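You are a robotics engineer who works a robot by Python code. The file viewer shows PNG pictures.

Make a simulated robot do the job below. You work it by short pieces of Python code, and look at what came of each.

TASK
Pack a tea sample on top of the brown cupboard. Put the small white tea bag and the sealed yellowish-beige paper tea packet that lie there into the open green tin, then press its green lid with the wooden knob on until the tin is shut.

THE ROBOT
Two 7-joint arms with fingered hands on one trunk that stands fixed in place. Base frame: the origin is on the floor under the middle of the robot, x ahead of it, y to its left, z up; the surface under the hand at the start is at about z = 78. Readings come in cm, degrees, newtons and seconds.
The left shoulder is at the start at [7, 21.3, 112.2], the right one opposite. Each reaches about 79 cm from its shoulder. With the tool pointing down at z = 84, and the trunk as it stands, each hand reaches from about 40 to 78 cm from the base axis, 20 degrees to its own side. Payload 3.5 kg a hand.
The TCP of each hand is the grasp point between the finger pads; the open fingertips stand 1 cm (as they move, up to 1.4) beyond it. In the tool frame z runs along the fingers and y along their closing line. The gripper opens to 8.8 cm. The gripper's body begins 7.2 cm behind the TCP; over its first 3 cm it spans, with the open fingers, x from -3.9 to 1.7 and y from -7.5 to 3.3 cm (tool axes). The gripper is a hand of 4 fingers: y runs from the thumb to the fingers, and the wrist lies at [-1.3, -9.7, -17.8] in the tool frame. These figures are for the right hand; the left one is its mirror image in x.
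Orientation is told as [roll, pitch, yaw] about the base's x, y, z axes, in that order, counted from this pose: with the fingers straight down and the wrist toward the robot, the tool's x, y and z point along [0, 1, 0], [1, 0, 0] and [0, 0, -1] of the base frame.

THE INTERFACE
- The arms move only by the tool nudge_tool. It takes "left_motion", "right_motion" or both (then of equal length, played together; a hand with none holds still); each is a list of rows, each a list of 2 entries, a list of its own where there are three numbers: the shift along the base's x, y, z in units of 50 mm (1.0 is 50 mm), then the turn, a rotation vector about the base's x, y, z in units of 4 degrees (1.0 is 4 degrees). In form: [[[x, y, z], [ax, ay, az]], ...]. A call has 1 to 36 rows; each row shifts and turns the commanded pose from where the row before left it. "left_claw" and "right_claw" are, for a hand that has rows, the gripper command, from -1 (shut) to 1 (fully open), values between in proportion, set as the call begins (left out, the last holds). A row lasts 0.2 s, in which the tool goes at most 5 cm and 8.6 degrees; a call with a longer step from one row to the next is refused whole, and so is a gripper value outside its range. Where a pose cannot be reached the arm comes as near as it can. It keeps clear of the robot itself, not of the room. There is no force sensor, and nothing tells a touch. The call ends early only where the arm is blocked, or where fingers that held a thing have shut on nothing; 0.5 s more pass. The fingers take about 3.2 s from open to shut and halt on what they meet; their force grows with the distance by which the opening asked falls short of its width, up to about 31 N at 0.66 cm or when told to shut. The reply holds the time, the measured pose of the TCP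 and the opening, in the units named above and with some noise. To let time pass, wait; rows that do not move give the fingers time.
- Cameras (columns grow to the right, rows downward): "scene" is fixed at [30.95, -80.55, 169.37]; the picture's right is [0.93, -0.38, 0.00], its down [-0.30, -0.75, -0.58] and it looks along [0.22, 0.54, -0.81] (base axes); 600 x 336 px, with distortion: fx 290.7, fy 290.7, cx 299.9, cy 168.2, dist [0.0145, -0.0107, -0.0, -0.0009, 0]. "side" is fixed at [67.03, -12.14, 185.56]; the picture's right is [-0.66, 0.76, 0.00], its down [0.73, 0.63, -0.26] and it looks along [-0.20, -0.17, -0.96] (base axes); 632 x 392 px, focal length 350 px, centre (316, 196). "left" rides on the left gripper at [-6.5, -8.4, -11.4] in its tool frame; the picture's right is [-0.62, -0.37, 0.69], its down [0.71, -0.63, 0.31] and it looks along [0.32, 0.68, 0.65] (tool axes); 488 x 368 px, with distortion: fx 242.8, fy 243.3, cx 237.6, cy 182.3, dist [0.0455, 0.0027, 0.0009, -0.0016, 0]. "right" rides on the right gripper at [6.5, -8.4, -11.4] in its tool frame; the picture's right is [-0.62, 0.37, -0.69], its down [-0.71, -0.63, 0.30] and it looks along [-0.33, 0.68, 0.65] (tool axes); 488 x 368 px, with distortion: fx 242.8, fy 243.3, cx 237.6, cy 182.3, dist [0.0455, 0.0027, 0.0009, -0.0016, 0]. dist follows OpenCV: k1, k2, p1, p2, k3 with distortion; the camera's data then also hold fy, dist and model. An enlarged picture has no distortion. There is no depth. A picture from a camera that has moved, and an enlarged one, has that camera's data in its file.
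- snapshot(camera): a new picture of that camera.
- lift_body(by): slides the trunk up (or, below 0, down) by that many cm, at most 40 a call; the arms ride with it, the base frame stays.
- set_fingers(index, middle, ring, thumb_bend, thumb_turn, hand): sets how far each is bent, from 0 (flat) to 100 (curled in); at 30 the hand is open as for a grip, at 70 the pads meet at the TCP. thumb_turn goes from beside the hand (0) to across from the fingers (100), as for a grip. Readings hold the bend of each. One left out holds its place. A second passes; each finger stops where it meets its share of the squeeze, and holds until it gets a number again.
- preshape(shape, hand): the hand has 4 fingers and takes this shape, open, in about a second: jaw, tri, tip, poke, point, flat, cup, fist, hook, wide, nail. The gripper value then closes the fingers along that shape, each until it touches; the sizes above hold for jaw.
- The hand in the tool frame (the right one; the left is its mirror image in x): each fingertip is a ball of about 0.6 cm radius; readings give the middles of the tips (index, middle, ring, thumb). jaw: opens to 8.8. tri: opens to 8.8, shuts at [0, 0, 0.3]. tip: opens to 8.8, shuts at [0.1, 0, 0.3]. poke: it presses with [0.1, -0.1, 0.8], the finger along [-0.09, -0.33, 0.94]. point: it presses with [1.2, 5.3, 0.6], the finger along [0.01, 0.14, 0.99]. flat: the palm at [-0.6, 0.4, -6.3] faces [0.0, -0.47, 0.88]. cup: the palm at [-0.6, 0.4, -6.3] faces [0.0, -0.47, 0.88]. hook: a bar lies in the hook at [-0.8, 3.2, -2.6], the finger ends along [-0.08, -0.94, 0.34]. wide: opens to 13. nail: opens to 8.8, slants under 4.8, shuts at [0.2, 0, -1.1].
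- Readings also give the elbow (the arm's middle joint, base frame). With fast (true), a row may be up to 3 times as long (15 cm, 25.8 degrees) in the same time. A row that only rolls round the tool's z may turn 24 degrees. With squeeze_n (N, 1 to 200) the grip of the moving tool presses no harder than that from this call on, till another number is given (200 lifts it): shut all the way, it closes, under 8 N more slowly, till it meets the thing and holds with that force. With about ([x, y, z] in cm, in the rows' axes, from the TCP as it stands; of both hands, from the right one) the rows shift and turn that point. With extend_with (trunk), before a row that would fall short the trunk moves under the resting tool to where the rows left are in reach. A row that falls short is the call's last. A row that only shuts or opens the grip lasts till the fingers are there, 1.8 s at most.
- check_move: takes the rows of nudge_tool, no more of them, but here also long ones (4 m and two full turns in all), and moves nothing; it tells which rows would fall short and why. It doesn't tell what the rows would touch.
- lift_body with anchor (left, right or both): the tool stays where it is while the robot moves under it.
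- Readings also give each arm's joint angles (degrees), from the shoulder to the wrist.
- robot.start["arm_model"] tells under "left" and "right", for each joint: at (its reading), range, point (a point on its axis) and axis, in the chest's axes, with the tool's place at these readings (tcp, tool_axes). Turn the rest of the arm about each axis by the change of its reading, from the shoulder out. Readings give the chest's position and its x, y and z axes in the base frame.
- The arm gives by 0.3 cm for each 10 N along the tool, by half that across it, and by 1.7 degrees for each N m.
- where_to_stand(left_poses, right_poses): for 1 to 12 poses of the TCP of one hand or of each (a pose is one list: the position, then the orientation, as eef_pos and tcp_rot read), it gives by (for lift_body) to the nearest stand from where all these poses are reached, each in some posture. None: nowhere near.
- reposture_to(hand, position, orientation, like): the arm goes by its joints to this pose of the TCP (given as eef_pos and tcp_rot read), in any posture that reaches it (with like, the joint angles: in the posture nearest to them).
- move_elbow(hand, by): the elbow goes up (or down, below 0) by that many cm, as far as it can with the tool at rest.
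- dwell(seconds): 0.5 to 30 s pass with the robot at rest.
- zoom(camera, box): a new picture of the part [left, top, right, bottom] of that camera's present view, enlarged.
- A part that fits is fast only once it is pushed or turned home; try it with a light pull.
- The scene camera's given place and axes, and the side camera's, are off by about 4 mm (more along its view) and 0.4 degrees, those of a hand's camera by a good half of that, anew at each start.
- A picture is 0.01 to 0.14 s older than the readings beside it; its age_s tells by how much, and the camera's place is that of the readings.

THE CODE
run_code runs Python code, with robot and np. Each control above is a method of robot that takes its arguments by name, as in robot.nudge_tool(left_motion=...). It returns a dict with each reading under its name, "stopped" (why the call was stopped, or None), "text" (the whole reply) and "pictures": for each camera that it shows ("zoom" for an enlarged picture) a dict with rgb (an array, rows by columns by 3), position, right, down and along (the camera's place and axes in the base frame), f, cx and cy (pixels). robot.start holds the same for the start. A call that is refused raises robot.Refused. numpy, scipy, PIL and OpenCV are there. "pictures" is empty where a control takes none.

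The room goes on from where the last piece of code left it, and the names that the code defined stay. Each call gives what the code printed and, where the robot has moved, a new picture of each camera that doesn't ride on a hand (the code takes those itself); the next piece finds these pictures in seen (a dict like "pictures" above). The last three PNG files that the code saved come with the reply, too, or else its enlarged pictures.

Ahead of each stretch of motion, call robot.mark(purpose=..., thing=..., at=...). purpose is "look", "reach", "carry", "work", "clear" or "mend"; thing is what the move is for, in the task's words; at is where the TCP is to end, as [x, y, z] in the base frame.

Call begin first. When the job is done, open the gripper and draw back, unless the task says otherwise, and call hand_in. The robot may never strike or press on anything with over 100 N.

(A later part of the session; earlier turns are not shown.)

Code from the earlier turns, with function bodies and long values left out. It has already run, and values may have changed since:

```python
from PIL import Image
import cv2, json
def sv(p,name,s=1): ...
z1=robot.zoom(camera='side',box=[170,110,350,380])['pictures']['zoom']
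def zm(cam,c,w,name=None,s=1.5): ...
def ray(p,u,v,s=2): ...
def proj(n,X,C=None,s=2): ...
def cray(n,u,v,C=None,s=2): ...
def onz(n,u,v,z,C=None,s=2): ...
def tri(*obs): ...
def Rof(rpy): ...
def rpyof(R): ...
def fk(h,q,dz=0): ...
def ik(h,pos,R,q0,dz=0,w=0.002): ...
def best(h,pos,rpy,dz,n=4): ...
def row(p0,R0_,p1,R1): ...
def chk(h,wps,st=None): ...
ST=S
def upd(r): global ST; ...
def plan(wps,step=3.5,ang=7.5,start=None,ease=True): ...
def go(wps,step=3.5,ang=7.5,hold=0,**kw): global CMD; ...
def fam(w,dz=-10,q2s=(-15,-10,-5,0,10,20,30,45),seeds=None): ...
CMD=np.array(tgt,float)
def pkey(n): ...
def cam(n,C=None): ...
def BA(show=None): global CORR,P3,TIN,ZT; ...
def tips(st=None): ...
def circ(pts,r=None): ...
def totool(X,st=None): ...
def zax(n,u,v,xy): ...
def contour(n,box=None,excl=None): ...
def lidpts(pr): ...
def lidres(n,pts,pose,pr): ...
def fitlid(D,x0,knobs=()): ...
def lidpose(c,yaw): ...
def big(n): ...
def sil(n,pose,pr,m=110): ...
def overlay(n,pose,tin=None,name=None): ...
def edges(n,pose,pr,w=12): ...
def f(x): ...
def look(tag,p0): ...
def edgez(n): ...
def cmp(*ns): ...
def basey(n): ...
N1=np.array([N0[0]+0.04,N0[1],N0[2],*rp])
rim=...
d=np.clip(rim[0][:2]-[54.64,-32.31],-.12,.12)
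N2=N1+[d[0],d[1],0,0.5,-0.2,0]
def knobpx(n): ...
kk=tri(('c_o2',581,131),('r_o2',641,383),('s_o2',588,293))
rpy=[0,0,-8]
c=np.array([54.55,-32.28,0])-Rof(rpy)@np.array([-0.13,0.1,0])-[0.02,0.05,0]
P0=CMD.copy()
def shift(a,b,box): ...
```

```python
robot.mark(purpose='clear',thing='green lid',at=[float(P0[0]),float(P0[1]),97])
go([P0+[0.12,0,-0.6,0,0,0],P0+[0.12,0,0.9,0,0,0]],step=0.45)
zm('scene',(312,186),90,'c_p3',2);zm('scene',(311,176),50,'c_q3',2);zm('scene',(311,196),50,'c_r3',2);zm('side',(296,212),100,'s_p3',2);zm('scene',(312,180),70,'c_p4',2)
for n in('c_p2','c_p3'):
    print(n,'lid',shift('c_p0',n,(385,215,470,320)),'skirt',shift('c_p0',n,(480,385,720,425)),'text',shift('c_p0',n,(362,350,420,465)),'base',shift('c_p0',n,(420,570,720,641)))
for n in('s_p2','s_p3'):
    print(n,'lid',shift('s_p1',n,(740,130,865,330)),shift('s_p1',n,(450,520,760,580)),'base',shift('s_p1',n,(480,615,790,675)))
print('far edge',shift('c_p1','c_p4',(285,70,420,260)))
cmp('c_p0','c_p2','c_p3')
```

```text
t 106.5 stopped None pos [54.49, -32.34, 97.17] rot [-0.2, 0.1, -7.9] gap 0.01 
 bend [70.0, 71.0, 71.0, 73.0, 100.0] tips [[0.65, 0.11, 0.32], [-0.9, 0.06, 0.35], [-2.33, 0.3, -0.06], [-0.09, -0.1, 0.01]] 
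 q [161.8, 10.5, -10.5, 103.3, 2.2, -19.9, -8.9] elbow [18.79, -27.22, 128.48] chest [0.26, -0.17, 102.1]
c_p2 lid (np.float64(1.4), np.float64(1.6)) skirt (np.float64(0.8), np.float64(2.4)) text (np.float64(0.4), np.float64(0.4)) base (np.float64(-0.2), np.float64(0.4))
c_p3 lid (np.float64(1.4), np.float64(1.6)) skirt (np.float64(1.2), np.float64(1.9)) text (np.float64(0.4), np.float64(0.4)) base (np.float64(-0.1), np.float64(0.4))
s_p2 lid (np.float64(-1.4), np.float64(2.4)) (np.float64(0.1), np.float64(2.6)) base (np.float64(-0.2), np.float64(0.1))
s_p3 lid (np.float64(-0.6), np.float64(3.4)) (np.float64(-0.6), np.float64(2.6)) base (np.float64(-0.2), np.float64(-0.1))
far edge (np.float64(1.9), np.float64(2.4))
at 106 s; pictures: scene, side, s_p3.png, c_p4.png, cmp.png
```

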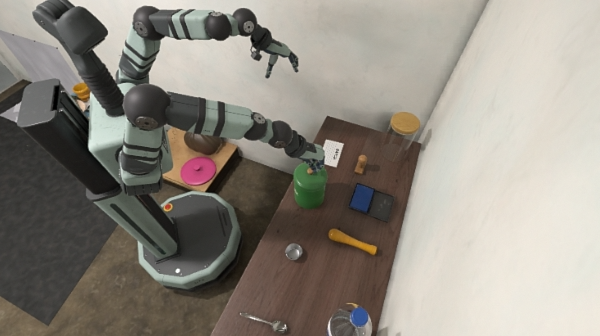

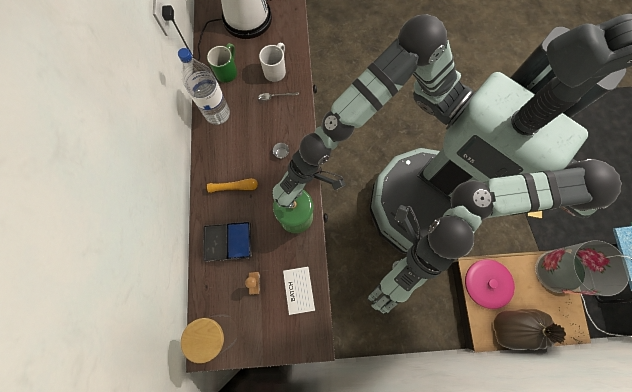

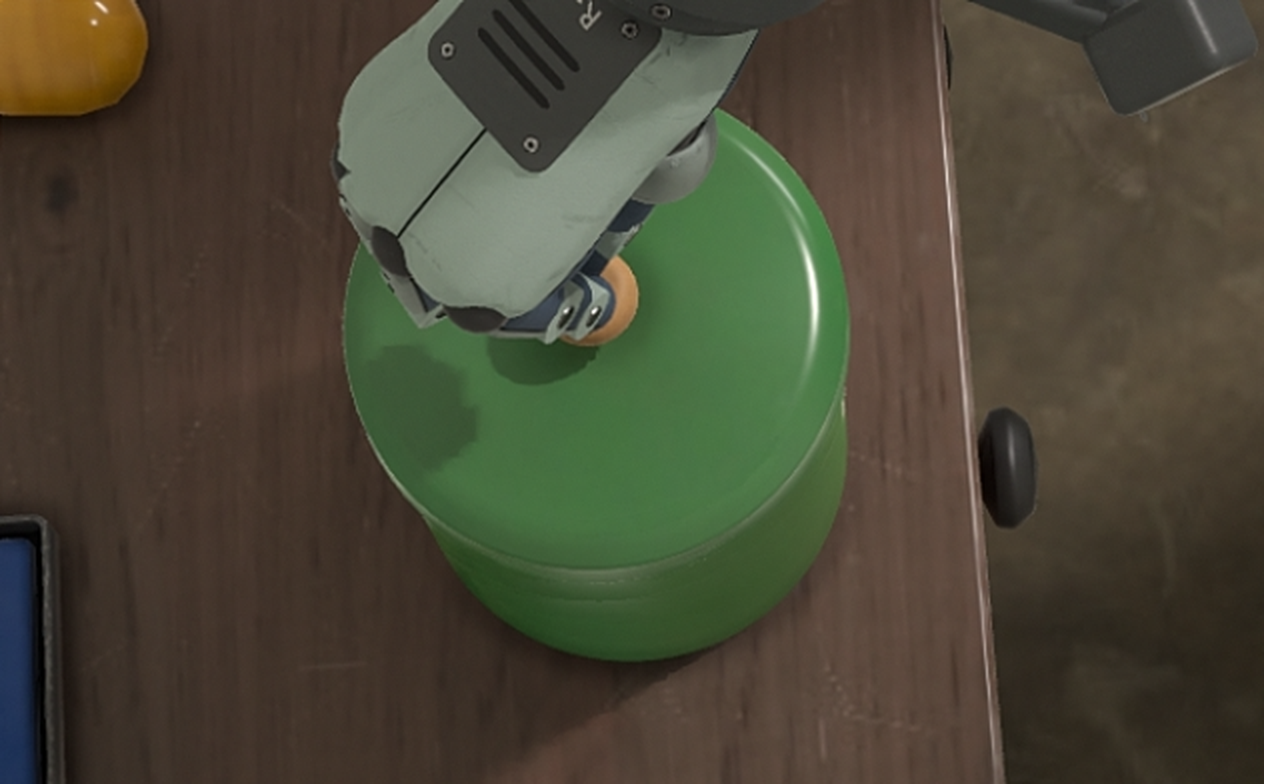

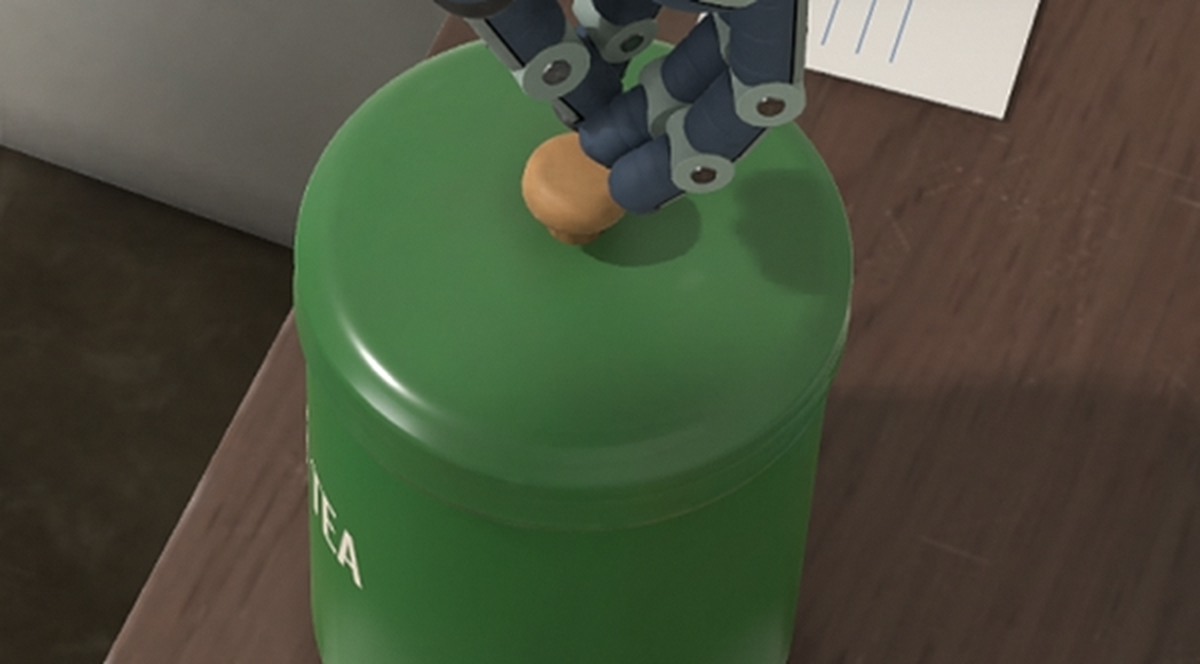

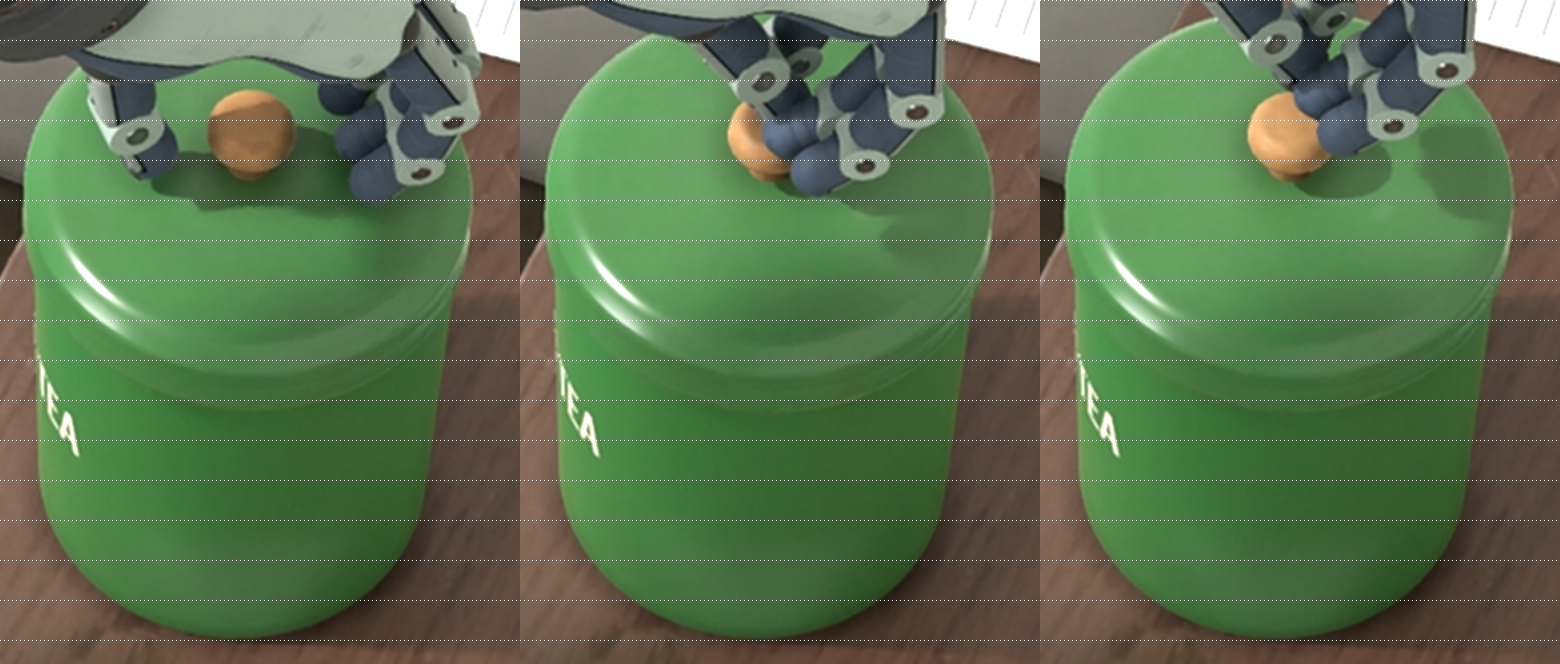

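```python
X=np.array([54.55,-32.28,91.5]);J=np.vstack([np.column_stack([(proj(n,X+e*.1)[0]-proj(n,X)[0])/.1 for e in np.eye(3)]) for n in('c_p3','s_p3')])
print('lid shift by the press',np.linalg.lstsq(J,[1.35,1.8,-0.6,2.9],rcond=None)[0].round(3).tolist())
WP=[[53.5,-32.8,101,0,-2,-8],[45,-39,105,0,-5,-12]]
rows,Q=plan(WP,2.2);t=robot.check_move(right_motion=rows)['text'];print(t)
if t.startswith('every'):
    robot.mark(purpose='clear',thing='green tin',at=WP[-1][:3])
    go(WP,step=1.6,right_claw=1.0)
zm('scene',(312,186),90,'c_f',2);zm('side',(296,212),100,'s_f',2)
print('lid',shift('c_p3','c_f',(385,215,470,320)),'skirt',shift('c_p3','c_f',(480,385,720,425)),'base',shift('c_p3','c_f',(420,570,720,641)))
zf=robot.zoom(camera='side',box=[170,110,350,380])['pictures']['zoom']
Image.fromarray(np.hstack([z1['rgb'][:,180:450],zf['rgb'][:,180:450]])).resize((1080,784),Image.LANCZOS).save('fin.png')
```

```text
lid shift by the press [0.043, 0.009, -0.112]
every row is in reach
right fingertips at the last pose, as now bent (base frame): [[45.4, -38.4, 104.8], [45.0, -40.0, 104.8], [44.9, -41.4, 105.1], [44.9, -39.1, 105.0]]
t 109.1 stopped None pos [44.97, -39.12, 105.09] rot [-0.2, -4.7, -11.7] gap 8.57 
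 bend [31.0, 30.0, 30.0, 30.0, 97.0] tips [[0.48, 4.94, 0.14], [-0.89, 4.99, 0.35], [-2.14, 5.15, 0.08], [-0.02, -5.05, 0.09]] 
 q [169.9, -8.5, -49.8, 112.4, -37.4, -22.4, -4.1] elbow [14.17, -19.31, 130.76] chest [0.2, -0.07, 102.16]
lid (np.float64(-0.6), np.float64(-0.4)) skirt (np.float64(-0.4), np.float64(0.2)) base (np.float64(0.4), np.float64(0.4))
at 109 s; pictures: scene, side, c_f.png, s_f.png, fin.png
```

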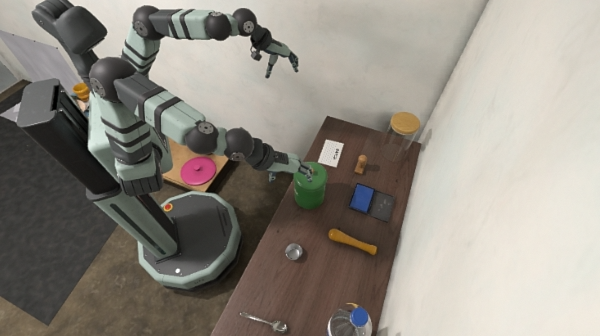

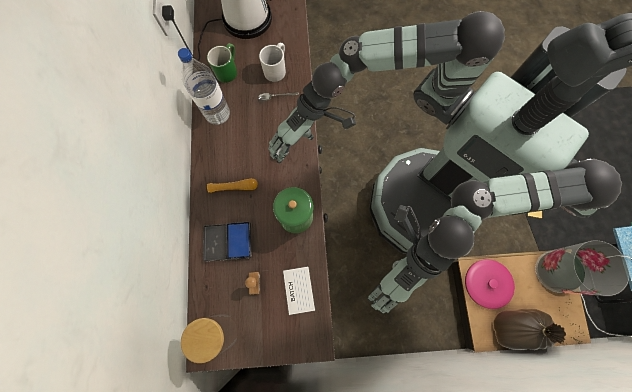

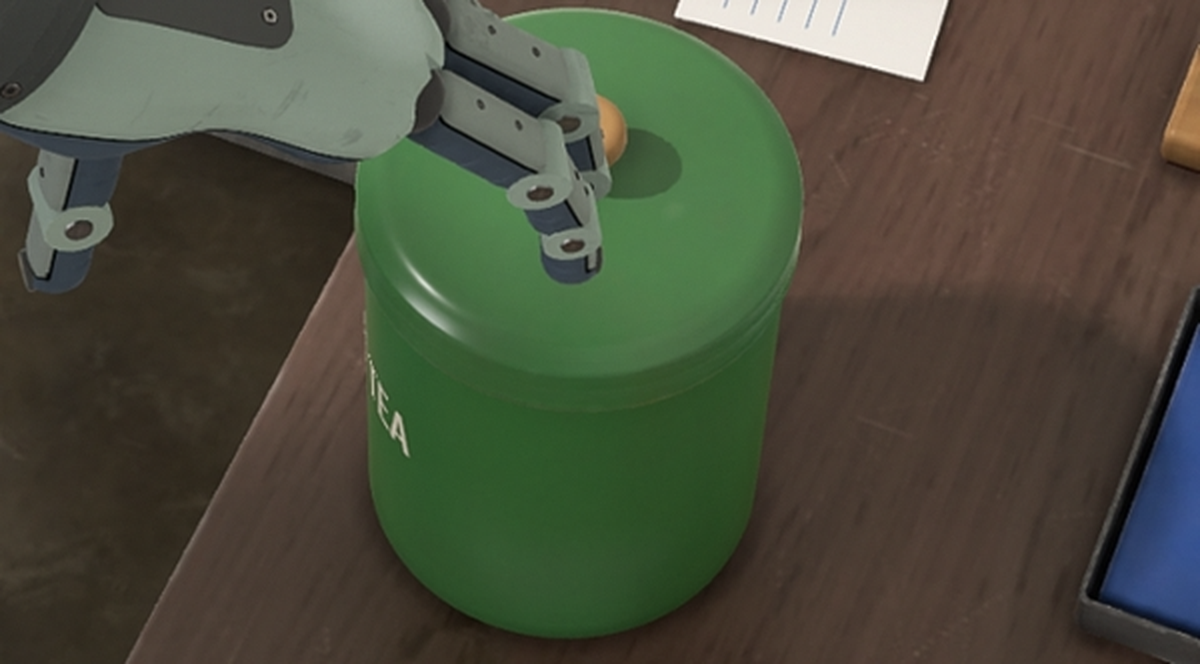

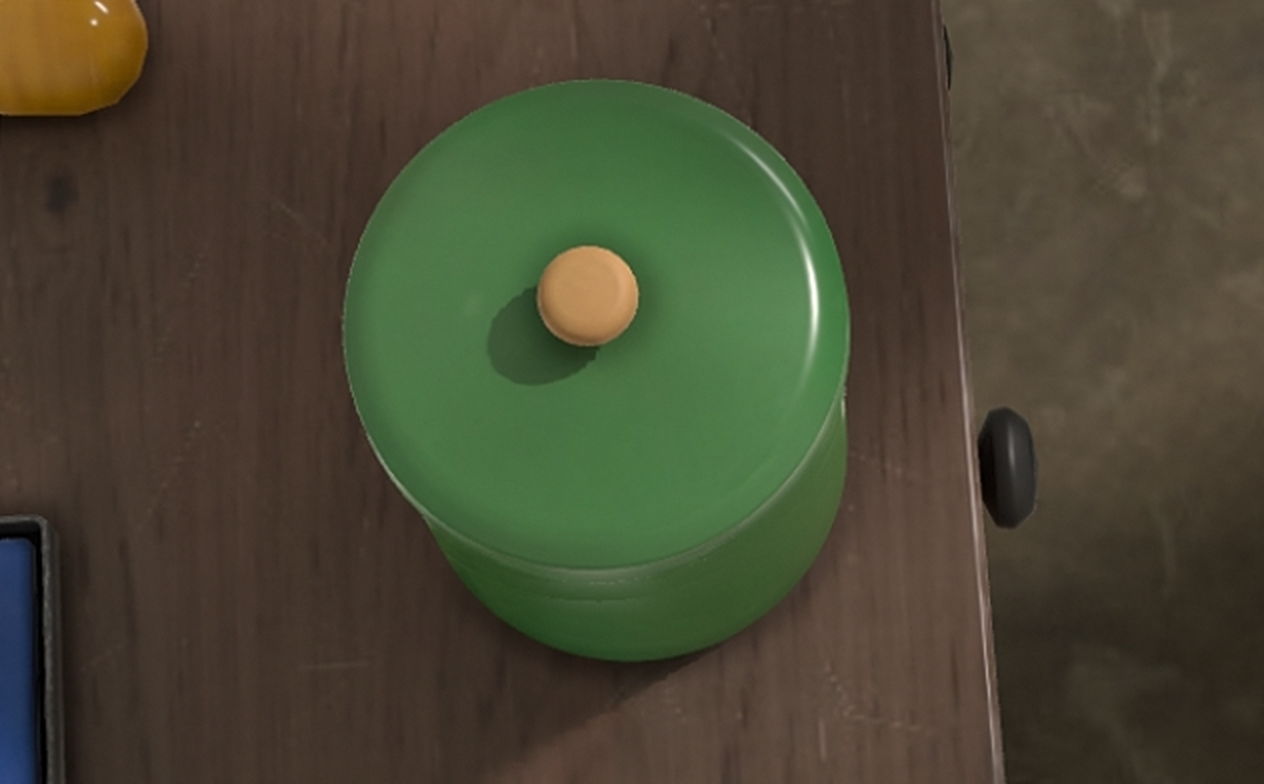

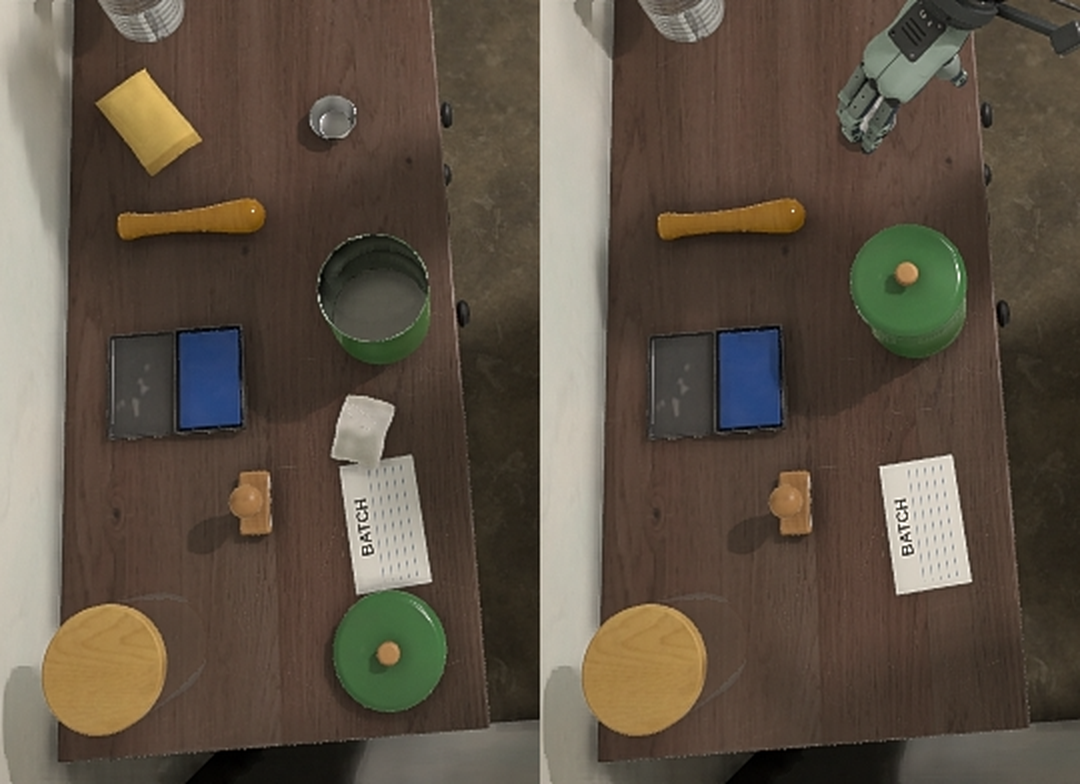

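Request:
hand_in()

```text
Handed in.
```

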